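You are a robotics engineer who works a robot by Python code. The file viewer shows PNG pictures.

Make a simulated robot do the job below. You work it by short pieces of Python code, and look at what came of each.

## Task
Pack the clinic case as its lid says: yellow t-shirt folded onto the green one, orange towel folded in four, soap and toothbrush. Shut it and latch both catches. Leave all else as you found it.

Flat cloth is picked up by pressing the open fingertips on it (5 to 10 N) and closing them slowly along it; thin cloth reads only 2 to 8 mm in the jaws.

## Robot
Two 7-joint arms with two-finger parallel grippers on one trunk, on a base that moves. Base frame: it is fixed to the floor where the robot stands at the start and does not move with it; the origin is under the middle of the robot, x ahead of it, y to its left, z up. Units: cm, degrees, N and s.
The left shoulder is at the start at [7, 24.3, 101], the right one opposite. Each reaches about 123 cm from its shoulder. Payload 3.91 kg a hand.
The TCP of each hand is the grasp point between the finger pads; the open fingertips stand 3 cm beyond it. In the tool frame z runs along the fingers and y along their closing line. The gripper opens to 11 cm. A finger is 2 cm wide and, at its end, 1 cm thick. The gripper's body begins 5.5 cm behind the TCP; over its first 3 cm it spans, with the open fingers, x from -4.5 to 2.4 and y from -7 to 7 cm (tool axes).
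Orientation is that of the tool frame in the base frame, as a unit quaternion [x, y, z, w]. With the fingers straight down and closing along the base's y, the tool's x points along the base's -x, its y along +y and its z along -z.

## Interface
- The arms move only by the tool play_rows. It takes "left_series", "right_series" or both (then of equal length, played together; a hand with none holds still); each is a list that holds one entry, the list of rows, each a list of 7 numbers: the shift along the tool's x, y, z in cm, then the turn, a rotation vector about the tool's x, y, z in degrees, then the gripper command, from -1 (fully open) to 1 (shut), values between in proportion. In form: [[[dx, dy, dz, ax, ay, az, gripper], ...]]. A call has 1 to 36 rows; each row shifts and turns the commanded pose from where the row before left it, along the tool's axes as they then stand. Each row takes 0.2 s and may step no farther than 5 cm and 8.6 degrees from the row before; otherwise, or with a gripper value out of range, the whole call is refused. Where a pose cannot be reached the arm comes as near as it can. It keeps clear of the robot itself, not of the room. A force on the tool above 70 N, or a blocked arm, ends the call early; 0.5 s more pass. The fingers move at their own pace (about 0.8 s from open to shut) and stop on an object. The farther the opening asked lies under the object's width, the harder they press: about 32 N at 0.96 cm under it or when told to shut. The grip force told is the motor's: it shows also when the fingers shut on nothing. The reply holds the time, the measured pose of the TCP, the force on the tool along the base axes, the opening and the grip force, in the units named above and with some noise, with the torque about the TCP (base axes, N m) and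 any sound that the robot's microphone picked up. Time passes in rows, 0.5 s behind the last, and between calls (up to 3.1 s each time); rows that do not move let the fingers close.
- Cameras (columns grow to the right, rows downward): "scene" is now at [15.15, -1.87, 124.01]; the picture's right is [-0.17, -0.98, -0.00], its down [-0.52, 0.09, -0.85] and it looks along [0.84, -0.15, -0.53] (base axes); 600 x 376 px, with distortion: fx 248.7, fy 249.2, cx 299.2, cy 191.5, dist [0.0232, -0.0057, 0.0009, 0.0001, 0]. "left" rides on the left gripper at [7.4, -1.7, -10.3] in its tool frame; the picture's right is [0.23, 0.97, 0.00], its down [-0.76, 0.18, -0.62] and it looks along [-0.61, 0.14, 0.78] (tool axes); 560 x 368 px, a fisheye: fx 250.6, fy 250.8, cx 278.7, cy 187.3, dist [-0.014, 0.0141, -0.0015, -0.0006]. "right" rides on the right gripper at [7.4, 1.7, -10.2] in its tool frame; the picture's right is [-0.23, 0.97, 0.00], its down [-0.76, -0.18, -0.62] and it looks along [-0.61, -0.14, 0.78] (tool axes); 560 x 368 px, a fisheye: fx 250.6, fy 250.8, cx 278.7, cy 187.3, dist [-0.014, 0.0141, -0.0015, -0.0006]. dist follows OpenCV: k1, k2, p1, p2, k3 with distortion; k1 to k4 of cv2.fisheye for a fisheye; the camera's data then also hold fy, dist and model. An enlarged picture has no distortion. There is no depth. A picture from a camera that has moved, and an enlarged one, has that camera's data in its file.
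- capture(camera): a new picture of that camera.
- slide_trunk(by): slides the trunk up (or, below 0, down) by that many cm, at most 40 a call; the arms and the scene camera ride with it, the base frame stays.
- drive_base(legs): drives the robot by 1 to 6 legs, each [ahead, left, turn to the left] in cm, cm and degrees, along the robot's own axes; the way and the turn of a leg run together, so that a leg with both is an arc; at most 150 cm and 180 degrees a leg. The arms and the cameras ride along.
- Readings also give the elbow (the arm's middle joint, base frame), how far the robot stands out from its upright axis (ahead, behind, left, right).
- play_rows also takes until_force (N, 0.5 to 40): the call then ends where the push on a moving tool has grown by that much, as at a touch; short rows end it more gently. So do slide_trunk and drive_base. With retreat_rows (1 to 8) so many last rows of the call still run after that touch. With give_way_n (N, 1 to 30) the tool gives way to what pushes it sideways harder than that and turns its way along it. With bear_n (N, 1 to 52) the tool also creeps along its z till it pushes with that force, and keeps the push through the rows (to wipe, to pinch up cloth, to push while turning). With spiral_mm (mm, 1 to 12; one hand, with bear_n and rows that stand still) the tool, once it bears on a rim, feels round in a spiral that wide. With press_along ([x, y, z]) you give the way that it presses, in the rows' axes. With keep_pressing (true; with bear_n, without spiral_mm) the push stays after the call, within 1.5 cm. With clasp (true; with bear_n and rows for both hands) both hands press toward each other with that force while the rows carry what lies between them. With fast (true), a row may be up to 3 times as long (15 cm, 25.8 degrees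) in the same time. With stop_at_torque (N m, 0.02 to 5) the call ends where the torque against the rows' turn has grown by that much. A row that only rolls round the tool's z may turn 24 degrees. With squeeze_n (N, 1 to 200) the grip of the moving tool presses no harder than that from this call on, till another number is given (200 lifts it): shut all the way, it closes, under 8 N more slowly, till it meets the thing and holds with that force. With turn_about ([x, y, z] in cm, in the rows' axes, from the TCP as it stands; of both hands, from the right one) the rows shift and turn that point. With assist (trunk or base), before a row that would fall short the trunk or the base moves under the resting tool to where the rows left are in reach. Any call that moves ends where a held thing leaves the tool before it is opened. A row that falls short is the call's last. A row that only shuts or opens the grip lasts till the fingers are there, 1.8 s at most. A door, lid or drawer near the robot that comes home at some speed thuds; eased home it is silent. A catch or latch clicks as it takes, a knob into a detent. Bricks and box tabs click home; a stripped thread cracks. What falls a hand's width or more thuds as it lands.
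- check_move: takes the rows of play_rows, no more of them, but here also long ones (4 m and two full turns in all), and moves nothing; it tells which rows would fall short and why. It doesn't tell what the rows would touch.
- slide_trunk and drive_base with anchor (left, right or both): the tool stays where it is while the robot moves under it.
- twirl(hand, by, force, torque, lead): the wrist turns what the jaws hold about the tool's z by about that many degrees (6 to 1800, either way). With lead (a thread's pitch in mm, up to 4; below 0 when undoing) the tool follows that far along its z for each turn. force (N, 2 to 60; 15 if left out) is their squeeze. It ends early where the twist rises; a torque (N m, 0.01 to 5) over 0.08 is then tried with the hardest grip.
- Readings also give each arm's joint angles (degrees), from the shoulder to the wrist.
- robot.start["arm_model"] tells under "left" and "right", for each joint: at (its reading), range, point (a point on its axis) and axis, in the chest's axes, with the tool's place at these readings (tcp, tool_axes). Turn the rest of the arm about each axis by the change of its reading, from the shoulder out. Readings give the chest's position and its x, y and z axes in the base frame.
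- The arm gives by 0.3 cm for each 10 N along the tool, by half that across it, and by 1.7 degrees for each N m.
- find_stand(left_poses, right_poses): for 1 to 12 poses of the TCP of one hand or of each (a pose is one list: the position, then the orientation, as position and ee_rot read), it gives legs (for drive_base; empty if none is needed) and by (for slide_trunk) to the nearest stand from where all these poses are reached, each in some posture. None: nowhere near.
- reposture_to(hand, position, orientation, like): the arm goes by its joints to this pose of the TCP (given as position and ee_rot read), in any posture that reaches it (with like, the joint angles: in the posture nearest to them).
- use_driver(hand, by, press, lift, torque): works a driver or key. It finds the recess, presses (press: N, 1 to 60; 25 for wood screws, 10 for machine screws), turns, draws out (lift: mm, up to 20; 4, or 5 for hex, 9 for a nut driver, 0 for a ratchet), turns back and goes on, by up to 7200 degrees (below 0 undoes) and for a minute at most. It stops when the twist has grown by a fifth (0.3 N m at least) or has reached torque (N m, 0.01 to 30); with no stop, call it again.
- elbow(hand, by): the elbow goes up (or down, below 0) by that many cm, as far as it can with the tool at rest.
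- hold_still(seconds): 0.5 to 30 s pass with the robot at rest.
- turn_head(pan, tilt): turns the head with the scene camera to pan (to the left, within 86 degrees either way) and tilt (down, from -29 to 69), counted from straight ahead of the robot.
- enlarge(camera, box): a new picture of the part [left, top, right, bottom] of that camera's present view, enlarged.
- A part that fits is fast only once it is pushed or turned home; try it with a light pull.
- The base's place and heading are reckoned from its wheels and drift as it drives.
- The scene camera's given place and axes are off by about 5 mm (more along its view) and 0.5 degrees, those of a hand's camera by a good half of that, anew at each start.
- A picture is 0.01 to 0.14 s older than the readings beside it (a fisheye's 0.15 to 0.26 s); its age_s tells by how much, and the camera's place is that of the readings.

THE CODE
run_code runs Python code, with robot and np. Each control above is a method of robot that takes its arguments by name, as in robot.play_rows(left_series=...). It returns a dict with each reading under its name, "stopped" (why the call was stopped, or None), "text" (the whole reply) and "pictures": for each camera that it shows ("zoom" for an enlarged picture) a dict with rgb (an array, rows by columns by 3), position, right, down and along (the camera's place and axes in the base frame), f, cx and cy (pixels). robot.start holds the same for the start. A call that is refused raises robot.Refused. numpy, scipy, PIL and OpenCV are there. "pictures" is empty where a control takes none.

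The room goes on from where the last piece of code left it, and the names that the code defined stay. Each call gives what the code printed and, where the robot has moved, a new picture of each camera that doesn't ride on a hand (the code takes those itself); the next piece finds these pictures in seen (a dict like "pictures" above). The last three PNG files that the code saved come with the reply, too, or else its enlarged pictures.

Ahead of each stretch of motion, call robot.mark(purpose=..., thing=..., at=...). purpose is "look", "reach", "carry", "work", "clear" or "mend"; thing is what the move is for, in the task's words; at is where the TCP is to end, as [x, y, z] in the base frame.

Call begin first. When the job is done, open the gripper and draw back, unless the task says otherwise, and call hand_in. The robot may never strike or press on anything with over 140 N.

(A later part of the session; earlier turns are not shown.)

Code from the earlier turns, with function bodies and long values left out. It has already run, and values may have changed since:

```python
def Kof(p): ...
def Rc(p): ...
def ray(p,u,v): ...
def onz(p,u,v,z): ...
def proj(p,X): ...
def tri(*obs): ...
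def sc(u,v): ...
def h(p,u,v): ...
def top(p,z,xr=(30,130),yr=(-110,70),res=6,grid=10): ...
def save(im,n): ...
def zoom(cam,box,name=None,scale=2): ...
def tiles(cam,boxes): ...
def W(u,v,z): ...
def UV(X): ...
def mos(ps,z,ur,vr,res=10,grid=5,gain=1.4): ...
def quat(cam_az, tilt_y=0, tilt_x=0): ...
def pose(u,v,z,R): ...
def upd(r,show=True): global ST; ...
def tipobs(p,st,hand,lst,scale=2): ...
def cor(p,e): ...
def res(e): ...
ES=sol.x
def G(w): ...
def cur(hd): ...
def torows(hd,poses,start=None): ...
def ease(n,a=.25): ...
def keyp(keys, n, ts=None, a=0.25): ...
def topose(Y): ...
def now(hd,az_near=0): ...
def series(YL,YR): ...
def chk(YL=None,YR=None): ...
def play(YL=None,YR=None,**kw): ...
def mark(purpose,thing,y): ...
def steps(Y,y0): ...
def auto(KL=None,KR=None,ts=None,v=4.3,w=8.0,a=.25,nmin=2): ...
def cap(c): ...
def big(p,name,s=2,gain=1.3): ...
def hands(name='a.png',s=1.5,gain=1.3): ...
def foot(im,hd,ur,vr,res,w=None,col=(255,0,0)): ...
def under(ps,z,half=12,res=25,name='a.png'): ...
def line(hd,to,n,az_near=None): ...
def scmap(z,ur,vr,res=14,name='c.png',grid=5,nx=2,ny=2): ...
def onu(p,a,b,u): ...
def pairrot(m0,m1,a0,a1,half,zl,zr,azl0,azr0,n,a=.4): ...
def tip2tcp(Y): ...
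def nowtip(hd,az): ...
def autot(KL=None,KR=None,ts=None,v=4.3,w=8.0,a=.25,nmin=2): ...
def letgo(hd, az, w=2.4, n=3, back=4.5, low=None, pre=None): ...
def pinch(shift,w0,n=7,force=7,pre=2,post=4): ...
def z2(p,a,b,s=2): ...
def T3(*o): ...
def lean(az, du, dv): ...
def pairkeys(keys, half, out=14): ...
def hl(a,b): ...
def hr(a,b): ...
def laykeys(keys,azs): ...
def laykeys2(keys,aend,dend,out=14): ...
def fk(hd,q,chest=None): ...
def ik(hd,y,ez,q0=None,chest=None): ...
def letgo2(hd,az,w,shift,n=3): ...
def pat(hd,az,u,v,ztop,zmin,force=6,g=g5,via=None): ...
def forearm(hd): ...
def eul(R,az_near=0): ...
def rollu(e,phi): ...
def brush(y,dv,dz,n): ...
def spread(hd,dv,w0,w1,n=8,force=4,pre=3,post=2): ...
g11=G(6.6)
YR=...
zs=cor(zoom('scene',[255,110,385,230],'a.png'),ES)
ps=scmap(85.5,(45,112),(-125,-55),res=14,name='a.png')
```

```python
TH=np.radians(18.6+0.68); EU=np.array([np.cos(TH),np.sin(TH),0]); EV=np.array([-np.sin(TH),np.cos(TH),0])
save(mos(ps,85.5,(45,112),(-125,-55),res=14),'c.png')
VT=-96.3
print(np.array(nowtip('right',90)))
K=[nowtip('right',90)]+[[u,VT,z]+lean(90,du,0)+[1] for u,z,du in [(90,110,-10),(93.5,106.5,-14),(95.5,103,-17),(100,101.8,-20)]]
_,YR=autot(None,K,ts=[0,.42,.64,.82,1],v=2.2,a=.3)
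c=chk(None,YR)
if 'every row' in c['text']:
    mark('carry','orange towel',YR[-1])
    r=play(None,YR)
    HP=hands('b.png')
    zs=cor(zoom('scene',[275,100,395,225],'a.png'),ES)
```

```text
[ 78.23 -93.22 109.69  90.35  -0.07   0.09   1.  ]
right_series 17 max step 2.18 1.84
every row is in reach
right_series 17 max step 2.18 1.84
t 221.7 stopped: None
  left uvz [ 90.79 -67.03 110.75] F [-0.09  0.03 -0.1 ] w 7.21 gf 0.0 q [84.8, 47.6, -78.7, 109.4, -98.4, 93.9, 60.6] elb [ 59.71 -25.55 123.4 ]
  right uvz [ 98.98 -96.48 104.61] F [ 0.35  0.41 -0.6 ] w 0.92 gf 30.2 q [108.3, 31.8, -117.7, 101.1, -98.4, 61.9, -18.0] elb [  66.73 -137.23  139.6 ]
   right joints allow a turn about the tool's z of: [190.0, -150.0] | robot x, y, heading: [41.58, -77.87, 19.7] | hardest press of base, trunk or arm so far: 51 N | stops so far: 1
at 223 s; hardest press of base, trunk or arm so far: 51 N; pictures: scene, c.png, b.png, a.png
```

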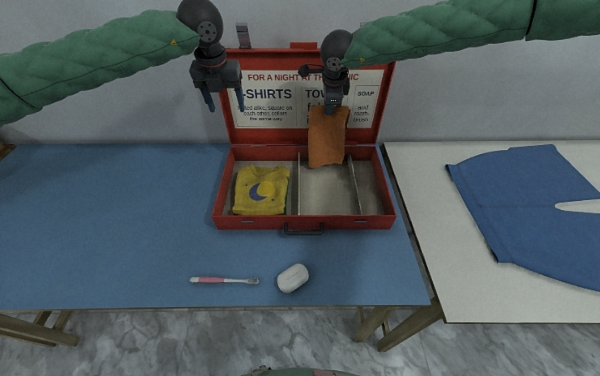

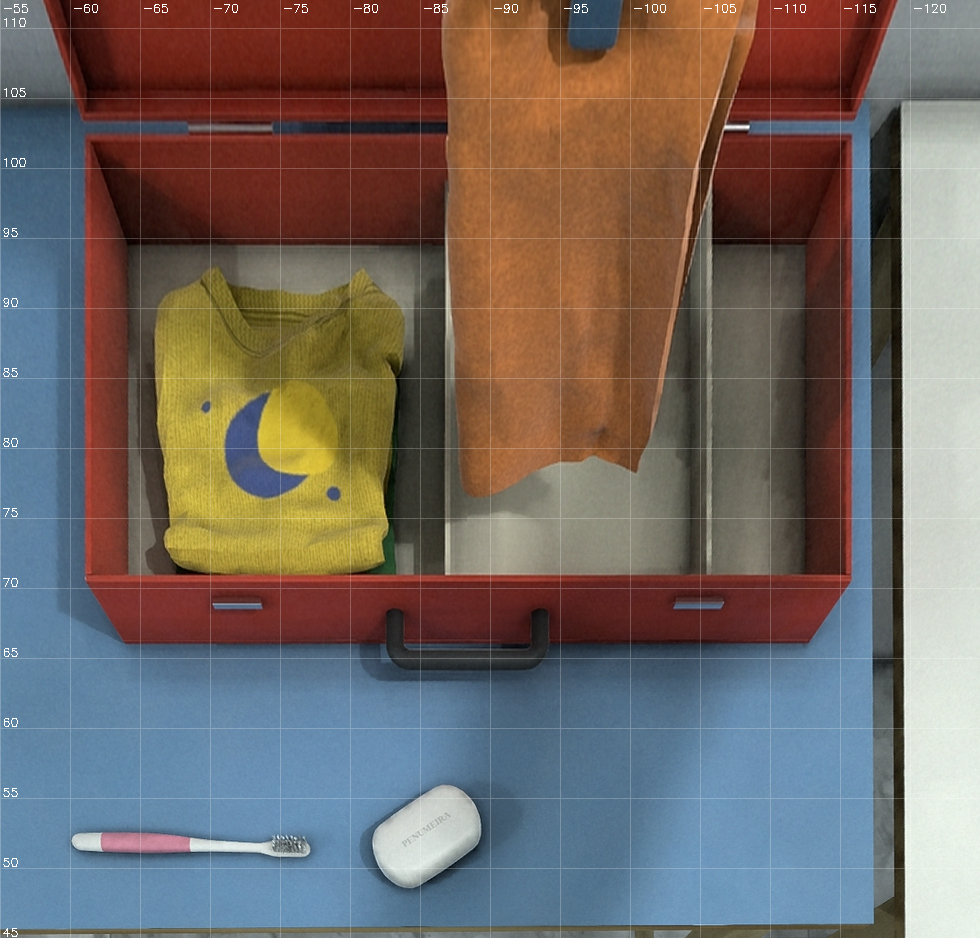

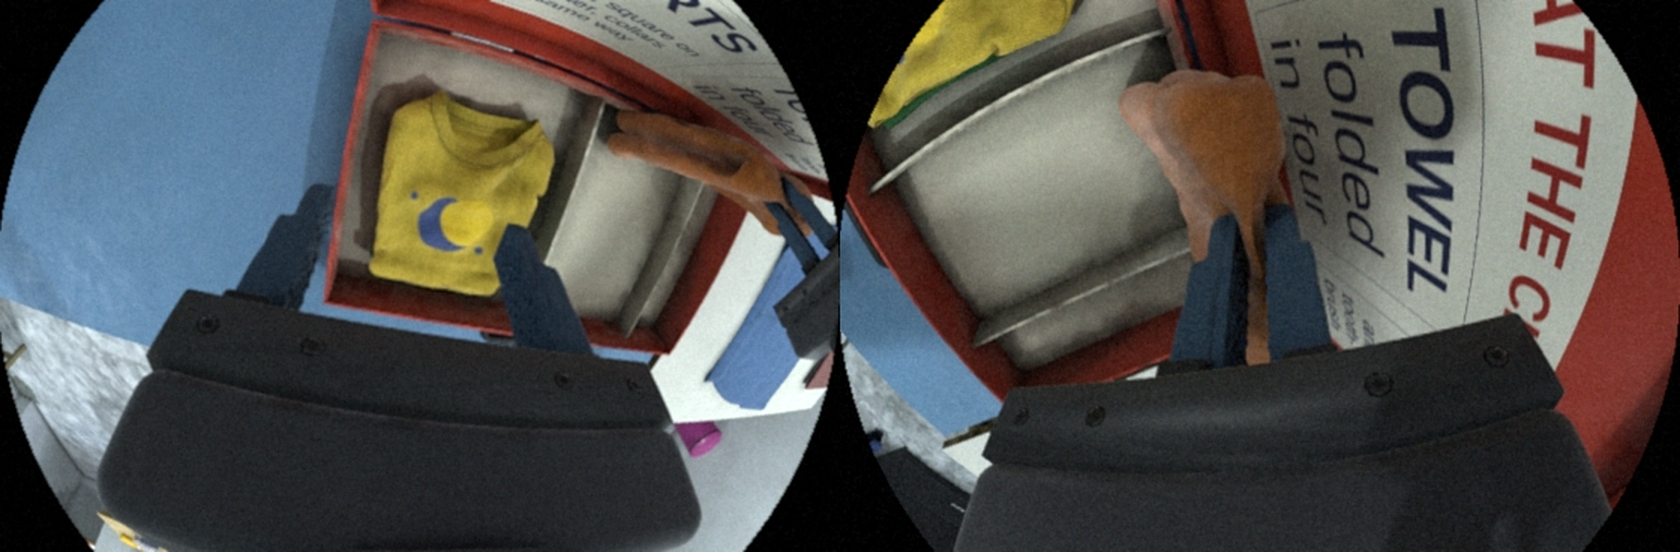

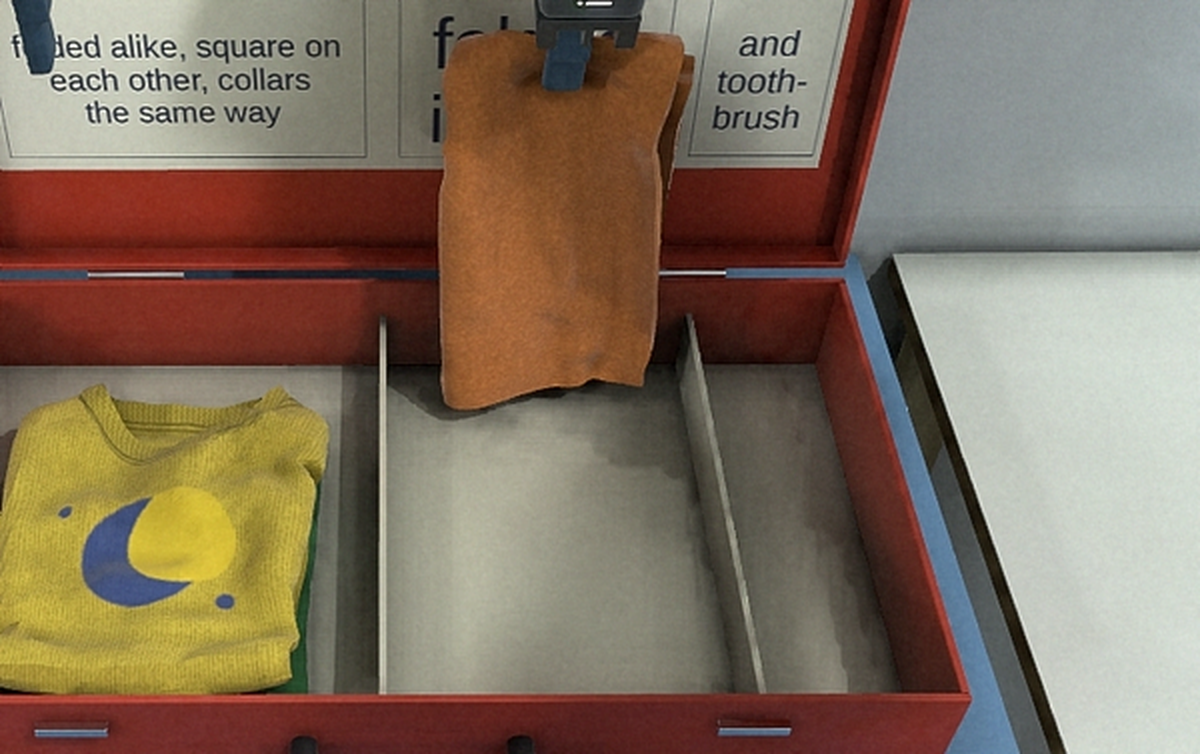

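```python
VT=-96.4
K=[nowtip('right',90)]+[[u,VT,z]+lean(90,du,0)+[1] for u,z,du in [(102,101.3,-23),(101.2,99.8,-23),(97,96.3,-23),(90,90.8,-22),(83,85.2,-19),(78.3,81.8,-15),(75.7,80.6,-12)]]
dd=np.r_[0,np.cumsum(np.linalg.norm(np.diff(np.array(K)[:,:3],axis=0),axis=1))]; dd[1:]+=1.5; dd[2:]+=1.5
_,YR=autot(None,K,ts=dd/dd[-1],v=2.1,a=.22)
c=chk(None,YR)
if 'every row' in c['text']:
    mark('carry','orange towel',YR[-1])
    r=play(None,YR)
    HP=hands('b.png')
    zs=cor(zoom('scene',[275,130,395,235],'a.png'),ES)
    zl=zoom('left',[340,50,490,240],'c.png')
```

```text
right_series 26 max step 2.01 1.3
every row is in reach
right_series 26 max step 2.01 1.3
t 228.3 stopped: None
  left uvz [ 90.78 -67.05 110.76] F [ 0.09 -0.03  0.  ] w 7.21 gf 0.0 q [84.8, 47.6, -78.7, 109.3, -98.4, 93.9, 60.5] elb [ 59.81 -25.58 123.4 ]
  right uvz [ 75.04 -96.28  83.65] F [0.92 0.21 0.6 ] w 0.92 gf 29.6 q [95.9, 33.7, -126.3, 122.5, -119.0, 60.9, 8.7] elb [  67.56 -139.11  128.8 ]
   right joints allow a turn about the tool's z of: [180.0, -190.0] | robot x, y, heading: [41.58, -77.88, 19.7] | hardest press of base, trunk or arm so far: 51 N | stops so far: 1
at 228 s; hardest press of base, trunk or arm so far: 51 N; pictures: scene, b.png, a.png, c.png
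```

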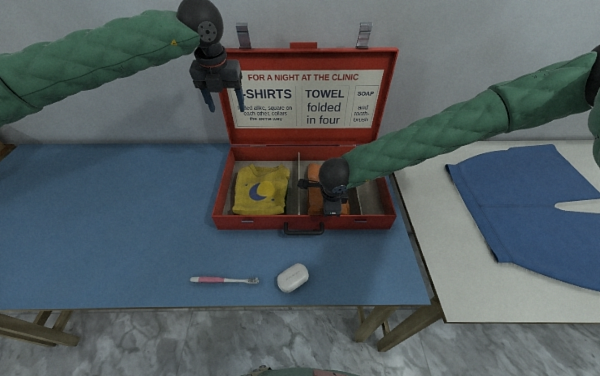

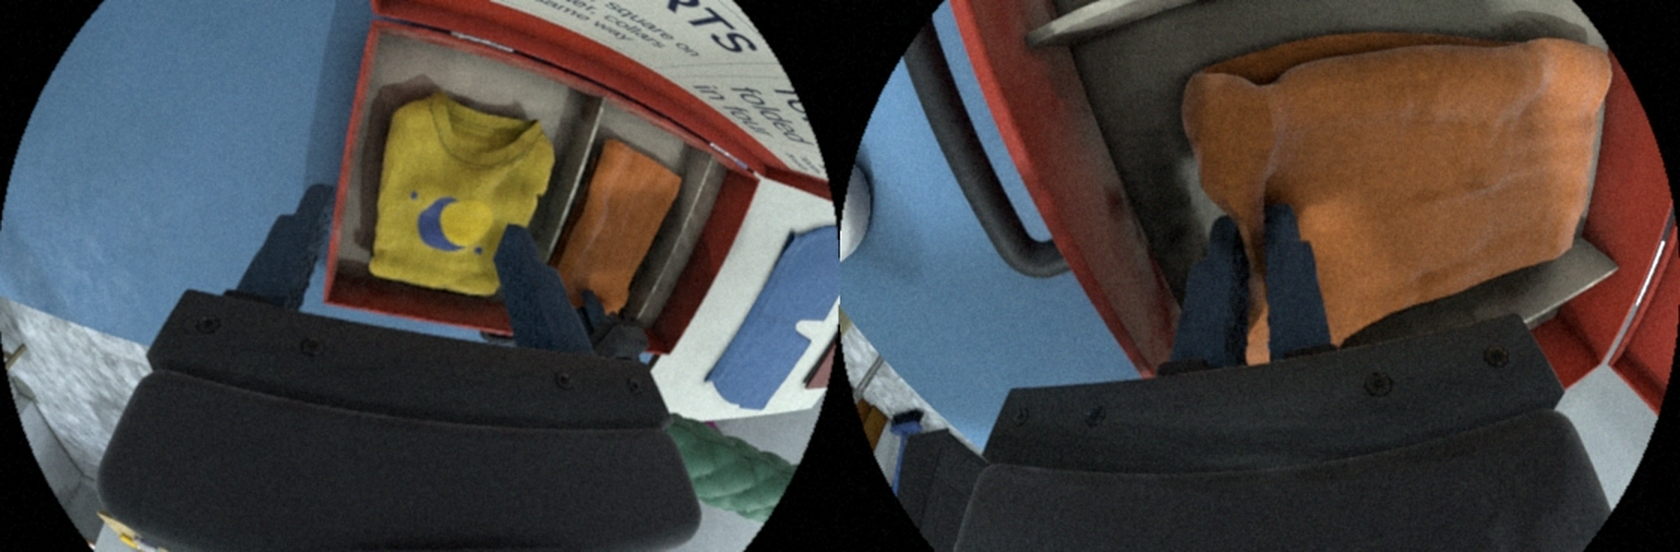

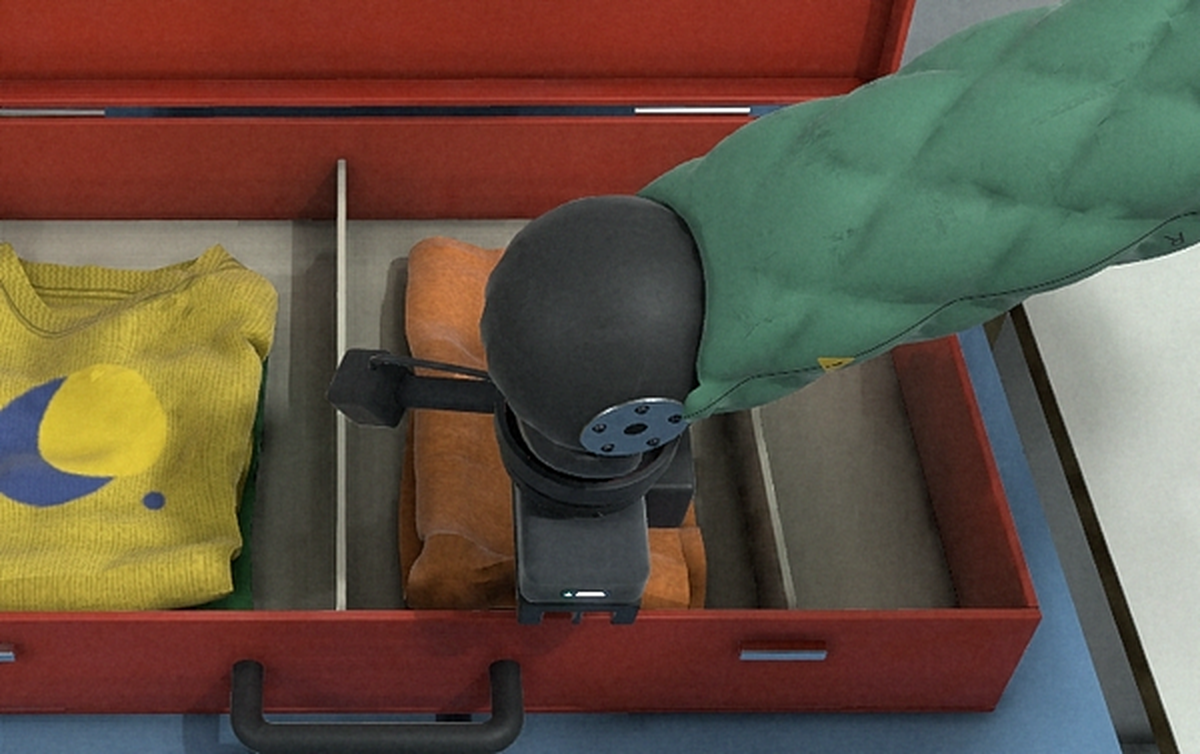

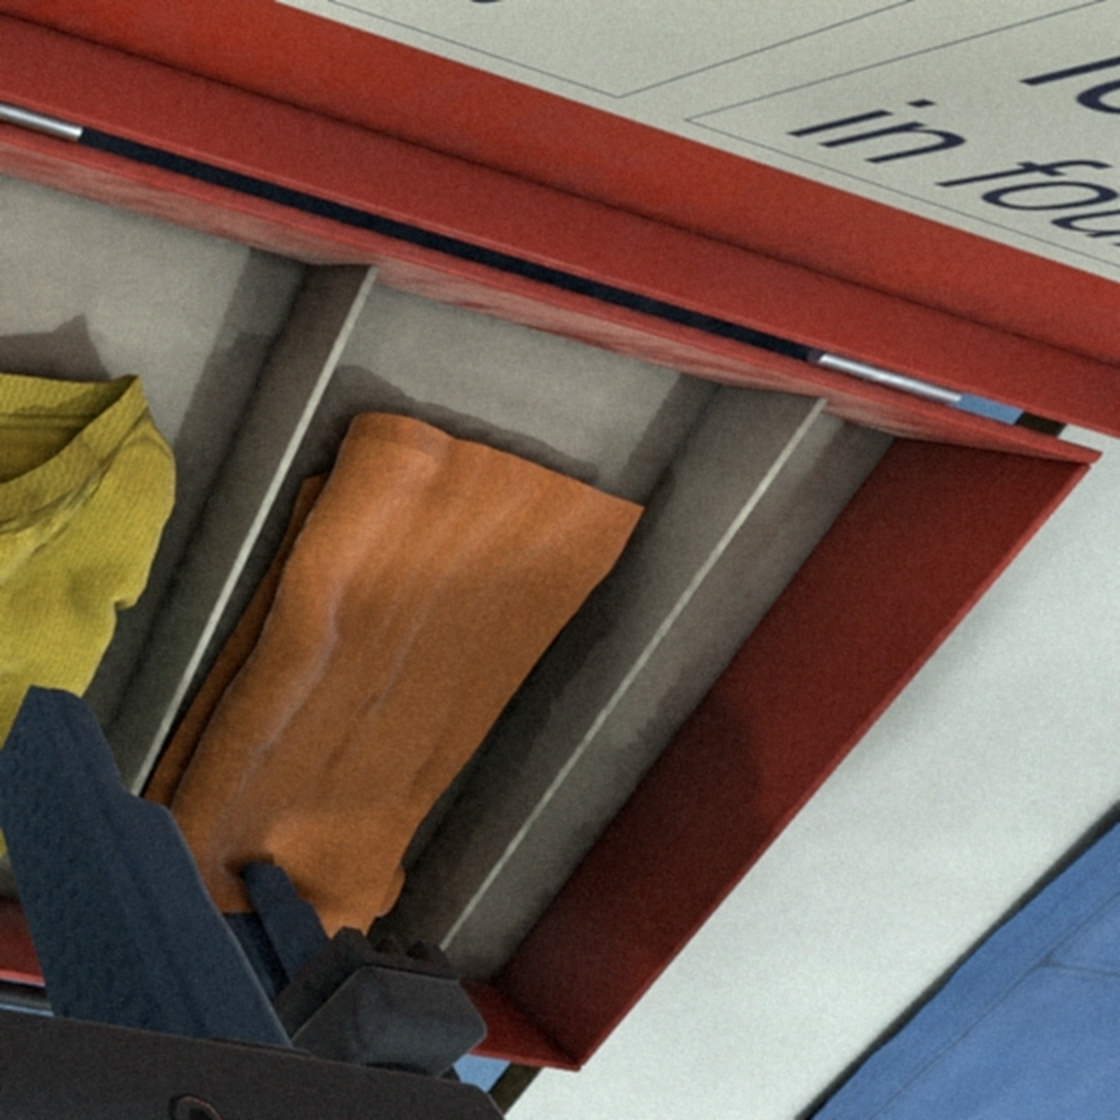

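```python
OR,ez=letgo2('right',90,2.8,[.2,0,.2])
e=OR[-1].copy(); e[:3]-=ez*7.5
_,UR=auto(None,[OR[-1],e,[67,-104,103,70,0,0,G(8)]],ts=[0,.42,1],v=3.3)
mark('clear','orange towel',UR[-1])
r=play(None,np.vstack([OR,UR]))
HP=hands('b.png')
zs=cor(zoom('scene',[275,140,385,225],'a.png'),ES)
zl=zoom('left',[340,50,490,240],'c.png')
```

```text
right_series 16 max step 3.11 5.45
t 237.5 stopped: None
  left uvz [ 90.77 -67.15 110.79] F [-0.03  0.22  0.1 ] w 7.21 gf 0.0 q [84.8, 47.5, -78.7, 109.1, -98.3, 93.9, 60.5] elb [ 59.77 -25.68 123.3 ]
  right uvz [  66.97 -104.11  103.  ] F [ 0.29  0.22 -0.1 ] w 7.94 gf 0.1 q [112.5, 49.4, -120.1, 136.3, -89.6, 70.7, 13.2] elb [  56.45 -150.58  138.8 ]
   right joints allow a turn about the tool's z of: [160.0, -180.0] | robot x, y, heading: [41.58, -77.88, 19.7] | hardest press of base, trunk or arm so far: 51 N | stops so far: 1
at 238 s; hardest press of base, trunk or arm so far: 51 N; pictures: scene, b.png, a.png, c.png
```

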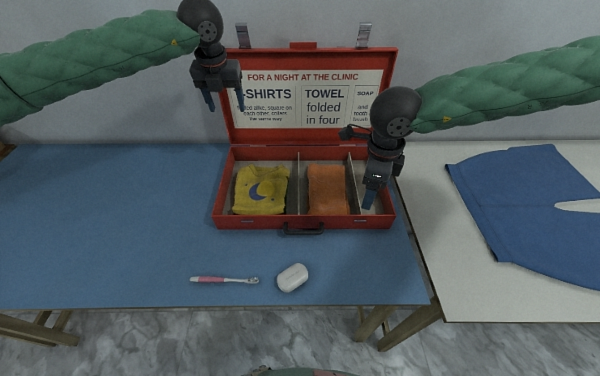

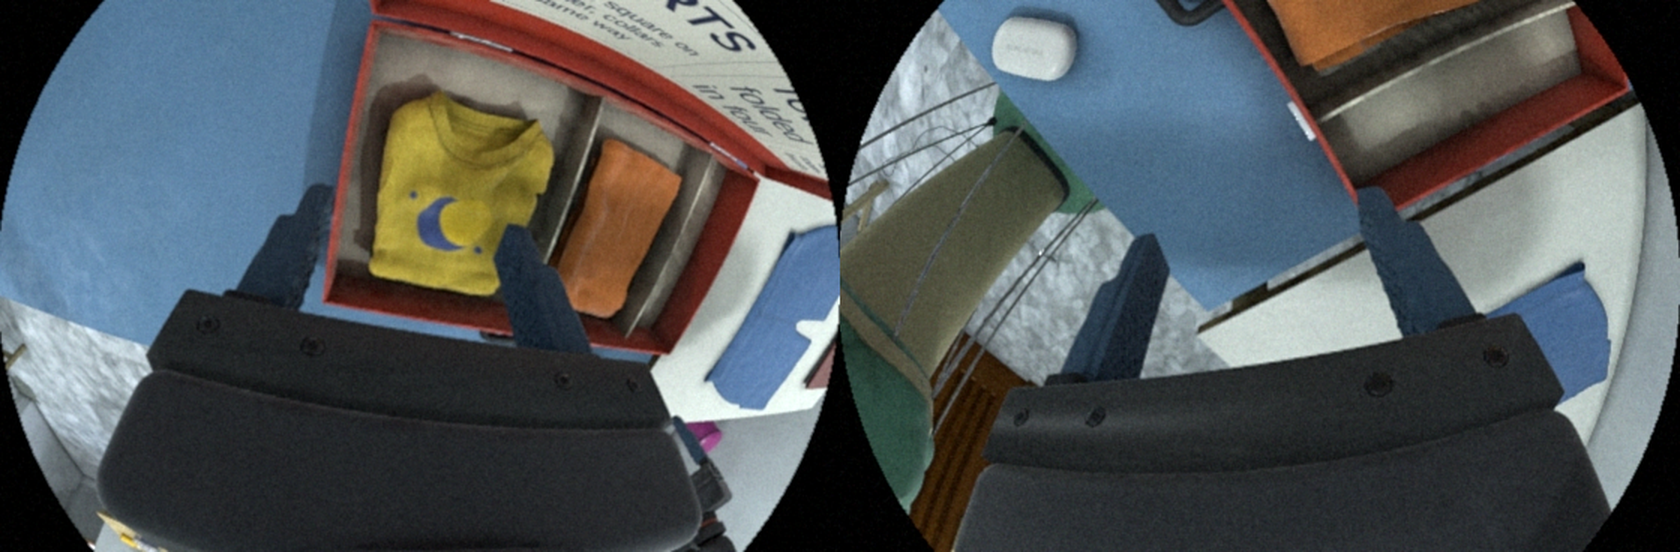

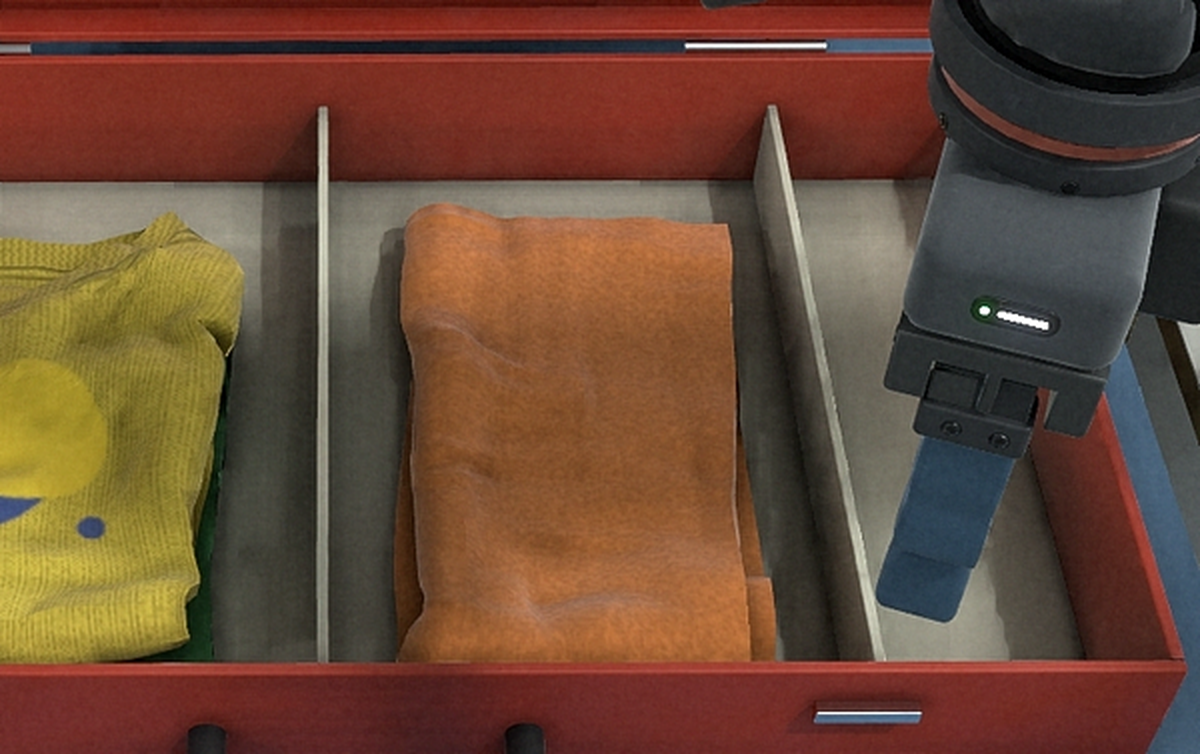

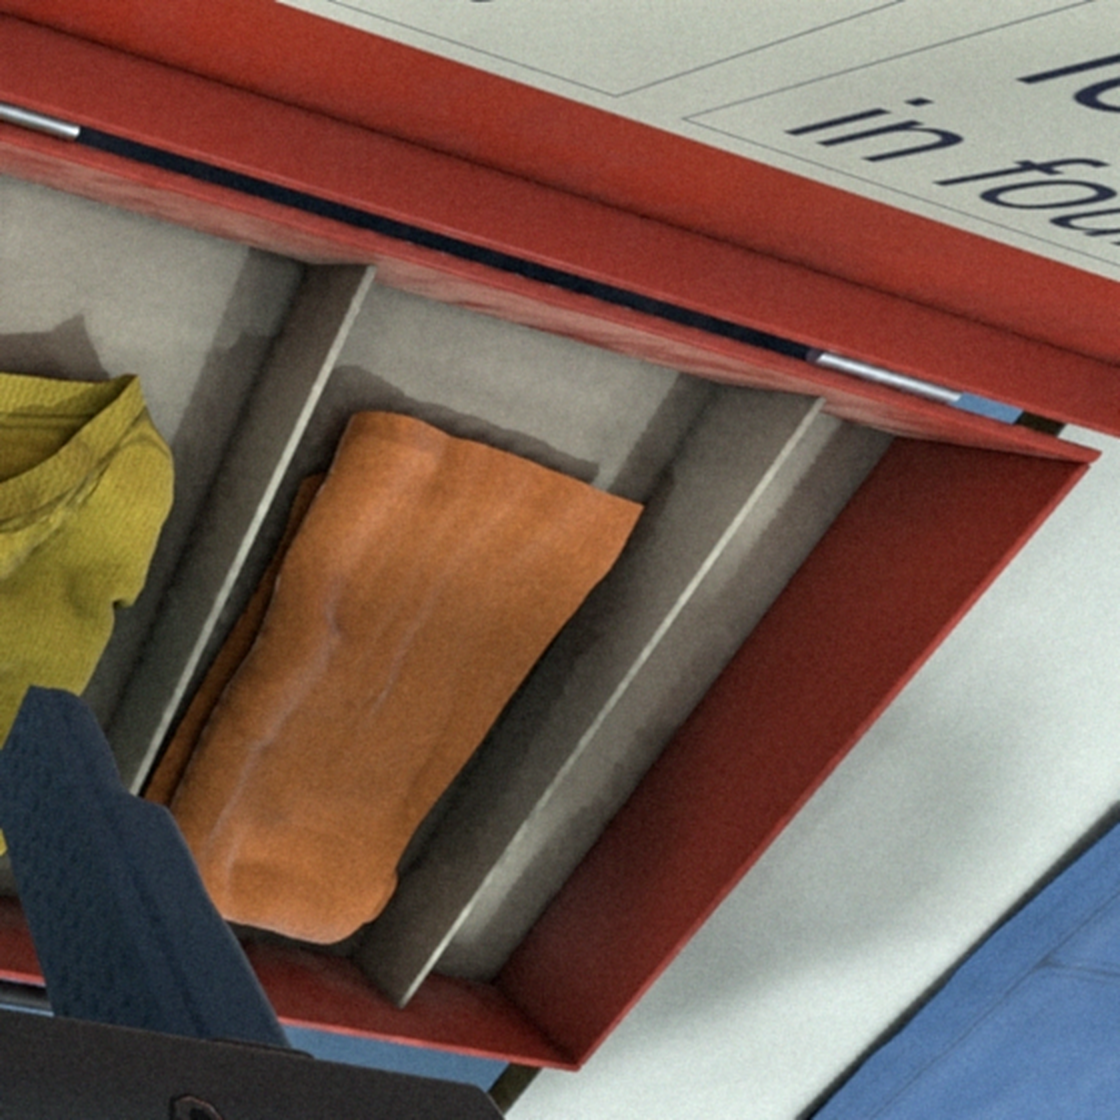

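```python
zr=zoom('right',[280,0,500,110],'a.png')
print('far open corner',T3(z2(zs,727,224),z2(zl,643,506)))
print('far fold corner',T3(z2(zs,430,205),z2(zl,365,412)))
print('bottom fold corner (z 79.3)',UV(onz(*z2(zl,308,477),79.3)))
ps=scmap(80,(46,66),(-95,-55),res=28,name='b.png',grid=2)
save(np.vstack([mos(ps,80,(46,66),(-95,-55),res=28,grid=2),mos(HP[1],80,(46,66),(-95,-55),res=28,grid=2)]),'b.png')
zso=cor(zoom('scene',[180,255,320,300],'c.png'),ES)
```

```text
far open corner (array([  96.61, -104.  ,   80.85]), [0.19, 0.19])
far fold corner (array([ 97.44, -90.98,  80.82]), [0.7, 0.7])
bottom fold corner (z 79.3) [ 94.31 -90.09  79.3 ]
at 238 s; hardest press of base, trunk or arm so far: 51 N; pictures: a.png, b.png, c.png
```

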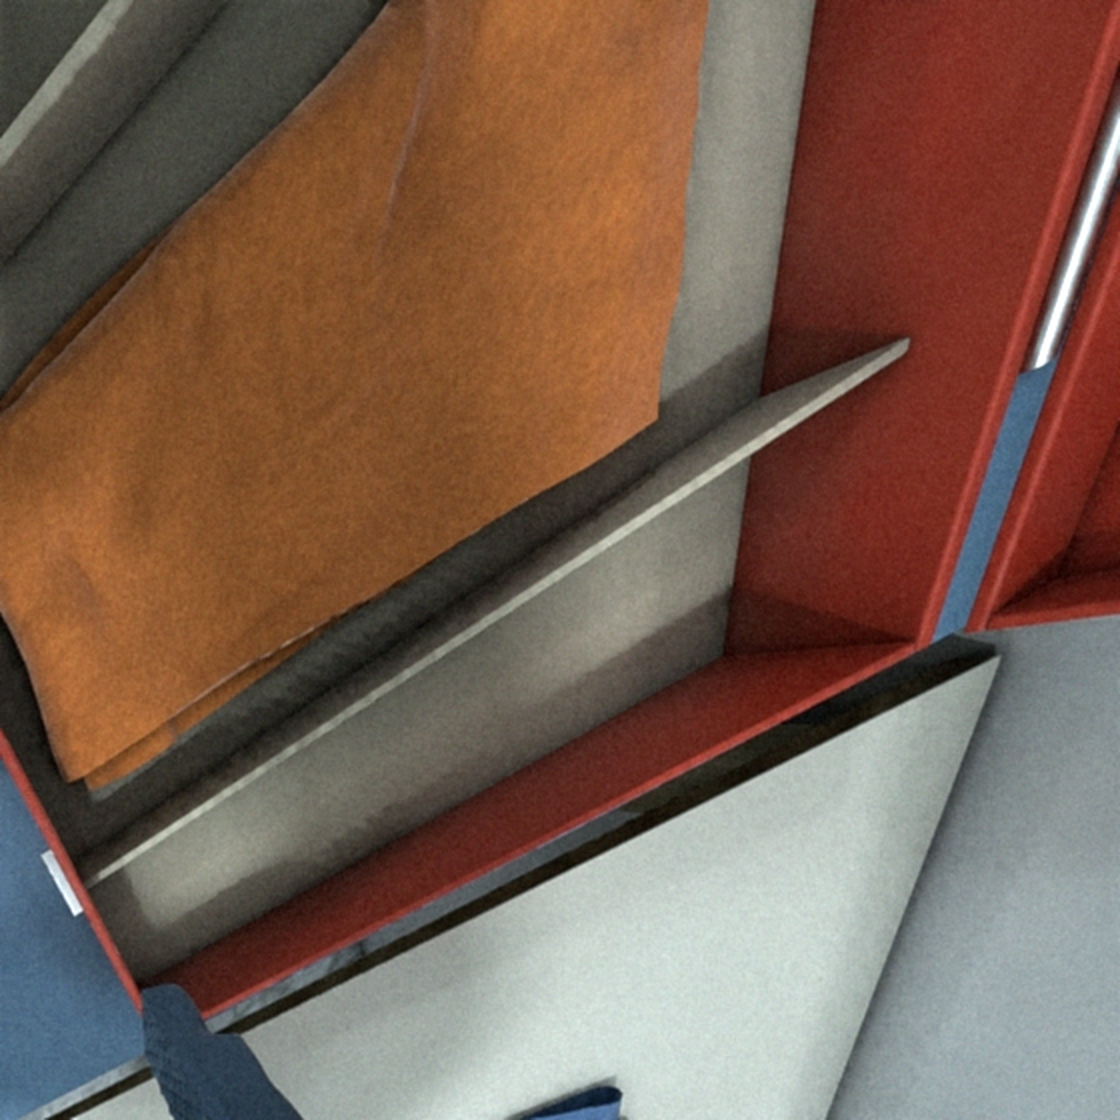

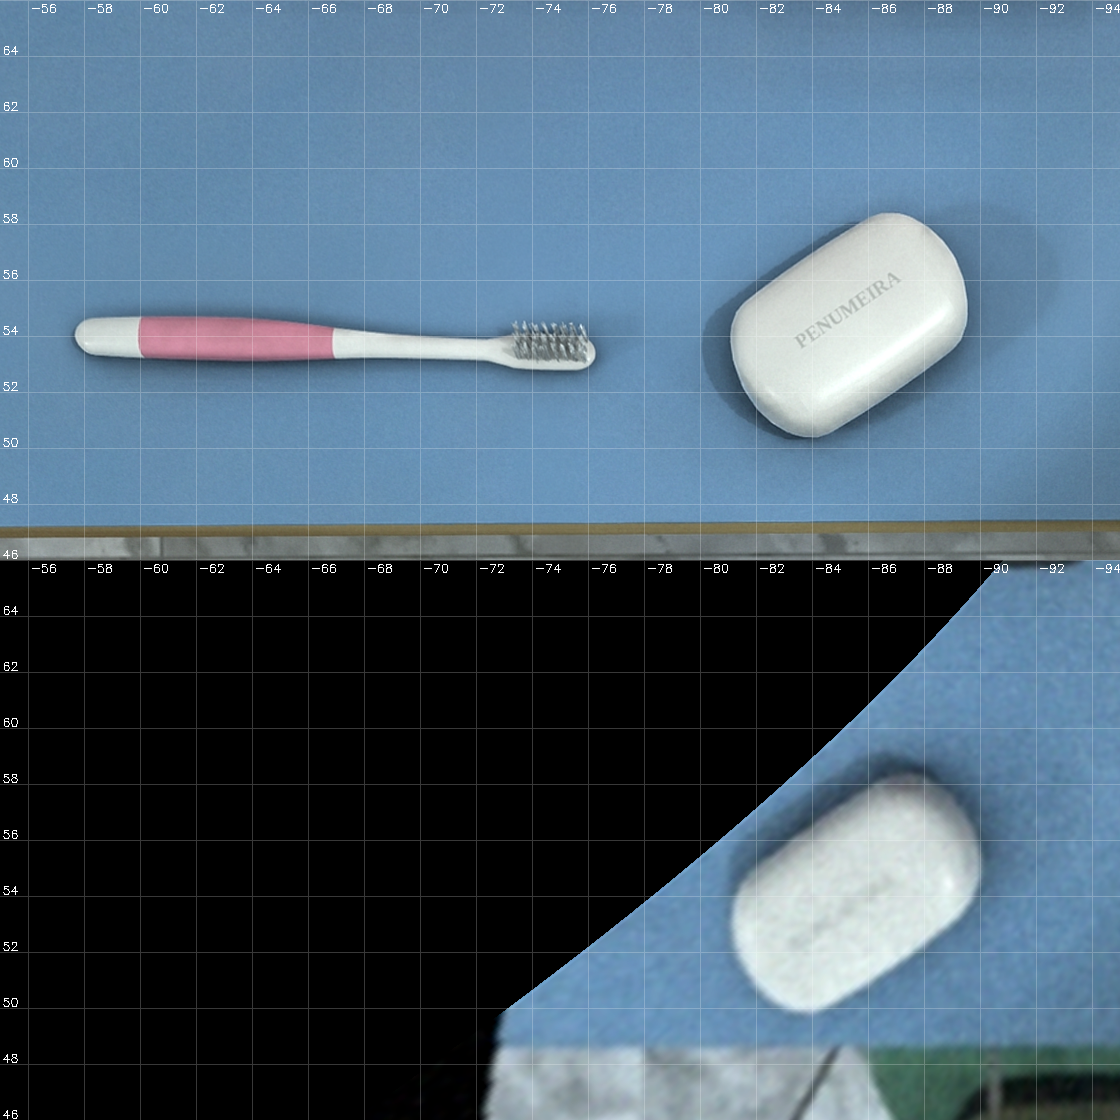

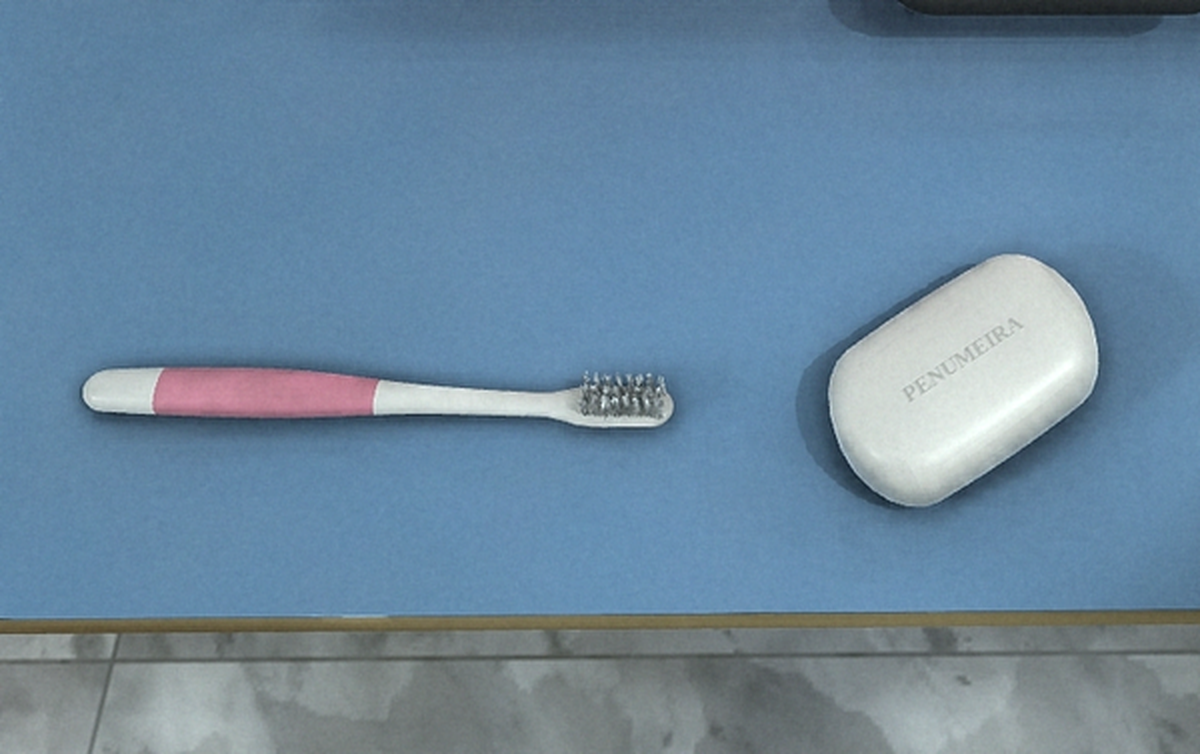

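```python
zl2=zoom('left',[375,80,455,160],'a.png')
save(np.hstack([mos(zl,80.8,(68,104),(-110,-84),res=20),mos(zs,81,(68,104),(-110,-84),res=20)]),'b.png')
print('text start',T3(z2(zso,905,395),hr(1006,47)),'text end',T3(z2(zso,1020,322),hr(1044,49)))
```

```text
text start (array([ 53.08, -83.76,  81.62]), [0.22, 0.22]) text end (array([ 55.63, -87.08,  81.21]), [0.01, 0.01])
at 238 s; hardest press of base, trunk or arm so far: 51 N; pictures: a.png, b.png
```

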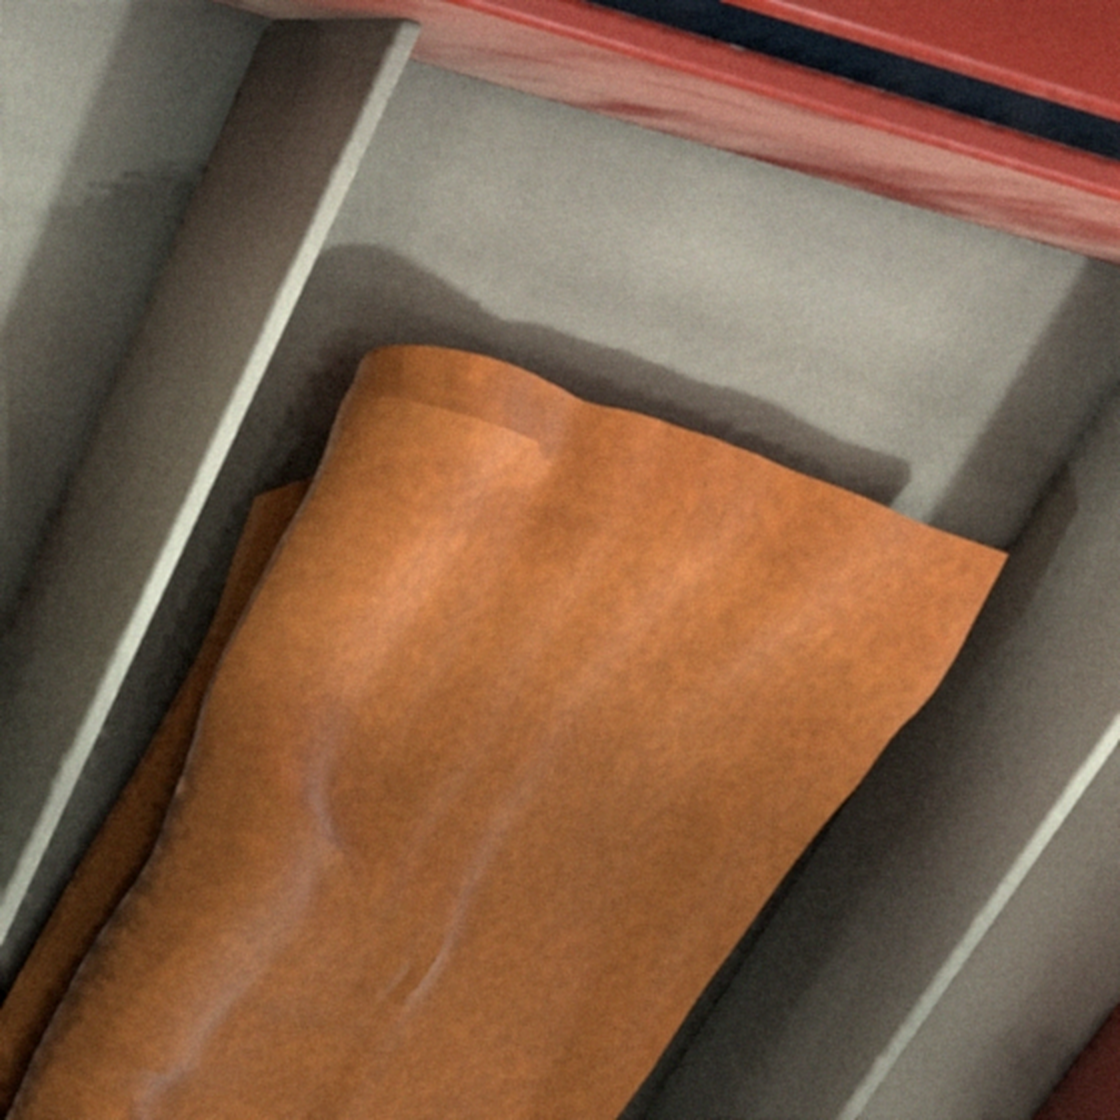

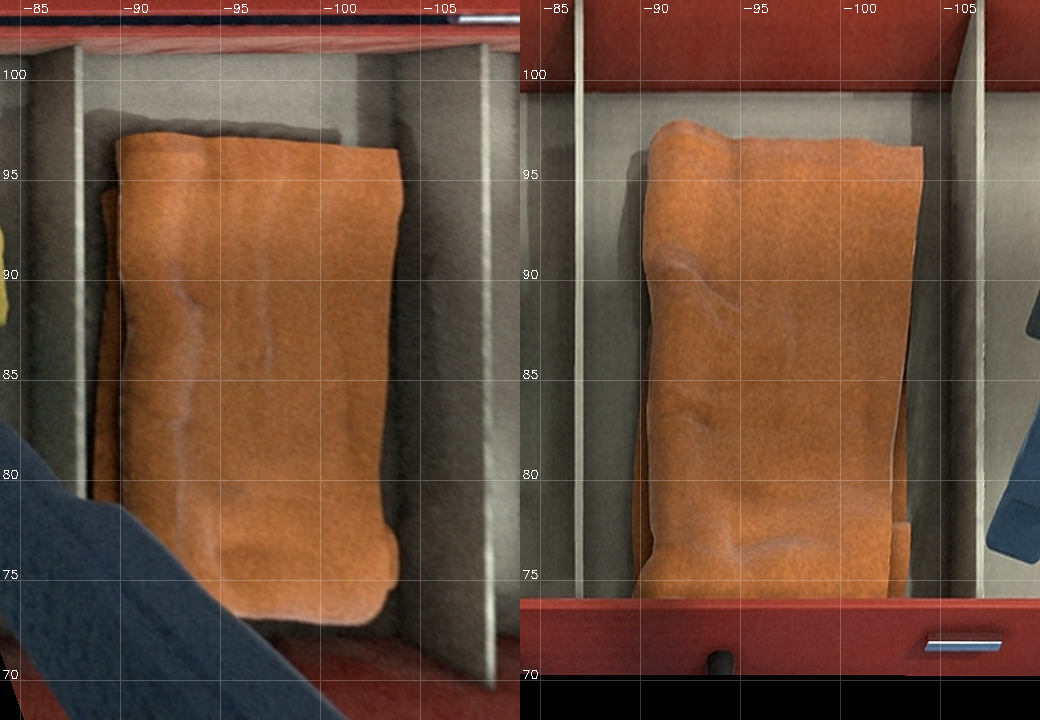

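```python
_,YR=autot(None,[nowtip('right',70),[55.5,-87,89,38,0,0,-1],[54.4,-85.4,83.5,35,0,0,-1]],ts=[0,.75,1],v=3.8)
c=chk(None,YR)
if 'every row' in c['text']:
    mark('reach','soap',[54.4,-85.4,81.6])
    r=play(None,YR)
    hp=cap('right'); big(hp,'b.png'); under([('right',hp)],80,half=10,res=35)
```

```text
right_series 13 max step 3.6 5.26
every row is in reach
right_series 13 max step 3.6 5.26
t 241.3 stopped: None
  left uvz [ 90.78 -67.02 110.76] F [ 0.    0.32 -0.1 ] w 7.21 gf 0.0 q [84.9, 47.5, -78.7, 109.2, -98.3, 94.0, 60.6] elb [ 59.87 -25.71 123.3 ]
  right uvz [ 54.41 -85.37  86.52] F [ 0.22  0.03 -0.2 ] w 10.77 gf 0.0 q [92.5, 19.9, -121.3, 135.6, -111.4, 67.5, 84.6] elb [  72.86 -126.98  126.4 ]
   right joints allow a turn about the tool's z of: [110.0, -270.0] | robot x, y, heading: [41.58, -77.87, 19.7] | hardest press of base, trunk or arm so far: 51 N | stops so far: 1
at 241 s; hardest press of base, trunk or arm so far: 51 N; pictures: scene, b.png, a.png
```

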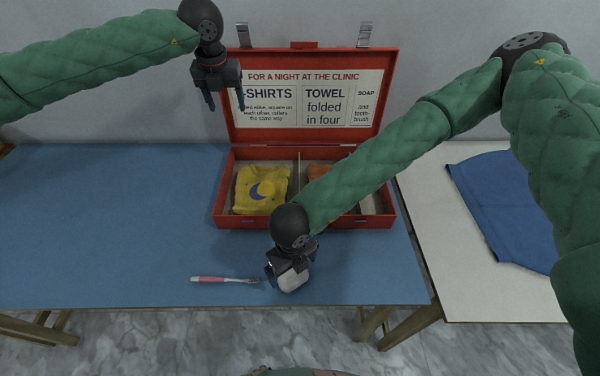

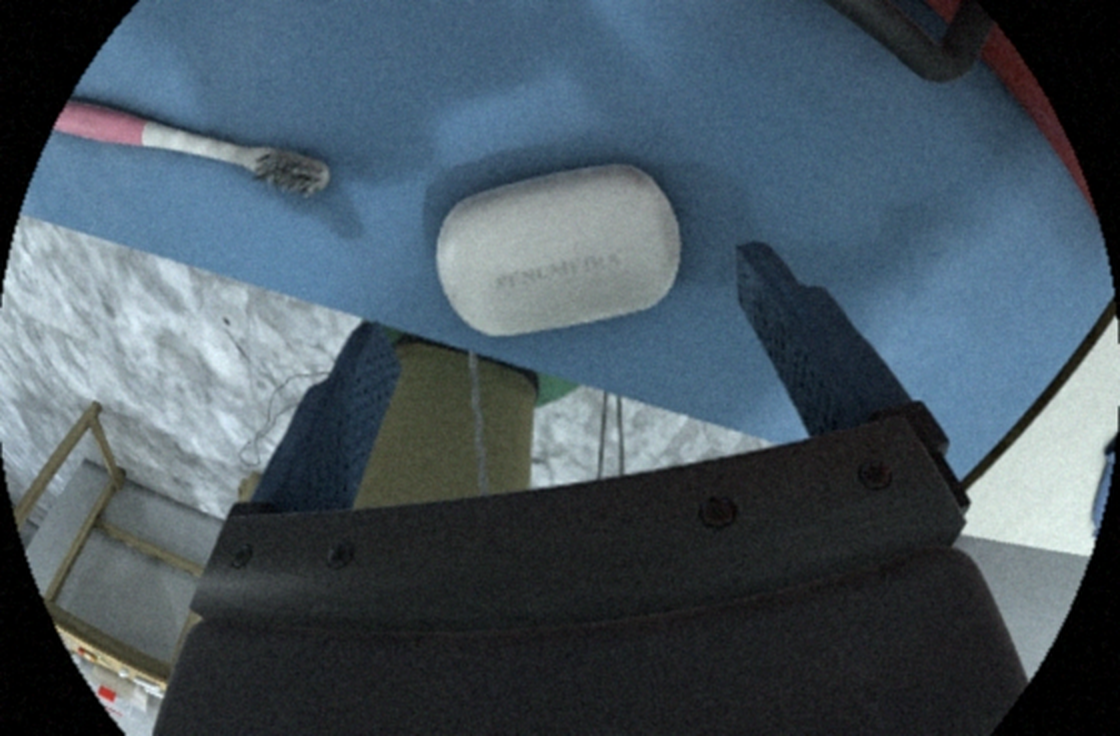

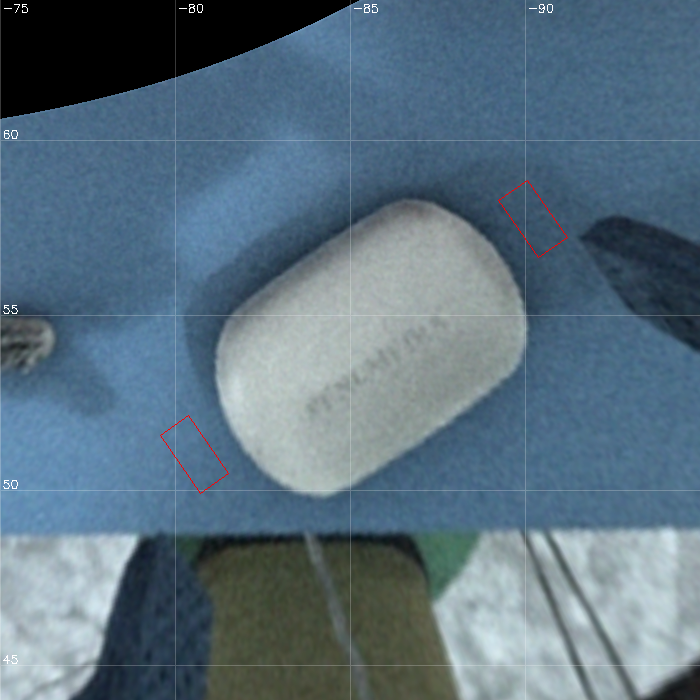

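```python
_,YR=autot(None,[nowtip('right',35),[54.3,-85.5,78.6,35,0,0,-1]],v=1.4,a=.4)
Yc=np.array([np.r_[YR[-1][:6],1]]*3)
r=play(None,np.vstack([YR,Yc]),squeeze_n=20)
hp=cap('right'); big(hp,'b.png')
```

```text
right_series 9 max step 1.23 0.1
t 244.5 stopped: None
  left uvz [ 90.78 -67.02 110.76] F [-0.03  0.22 -0.1 ] w 7.21 gf 0.1 q [85.0, 47.4, -78.7, 109.2, -98.2, 94.1, 60.6] elb [ 59.87 -25.71 123.2 ]
  right uvz [ 54.29 -85.46  81.54] F [-0.03  0.22  0.  ] w 8.4 gf 19.4 q [88.6, 19.0, -124.4, 132.9, -116.8, 66.6, 84.9] elb [  72.9  -126.25  122.6 ]
   right joints allow a turn about the tool's z of: [120.0, -270.0] | robot x, y, heading: [41.58, -77.88, 19.7] | hardest press of base, trunk or arm so far: 51 N | stops so far: 1
at 245 s; hardest press of base, trunk or arm so far: 51 N; pictures: scene, b.png
```

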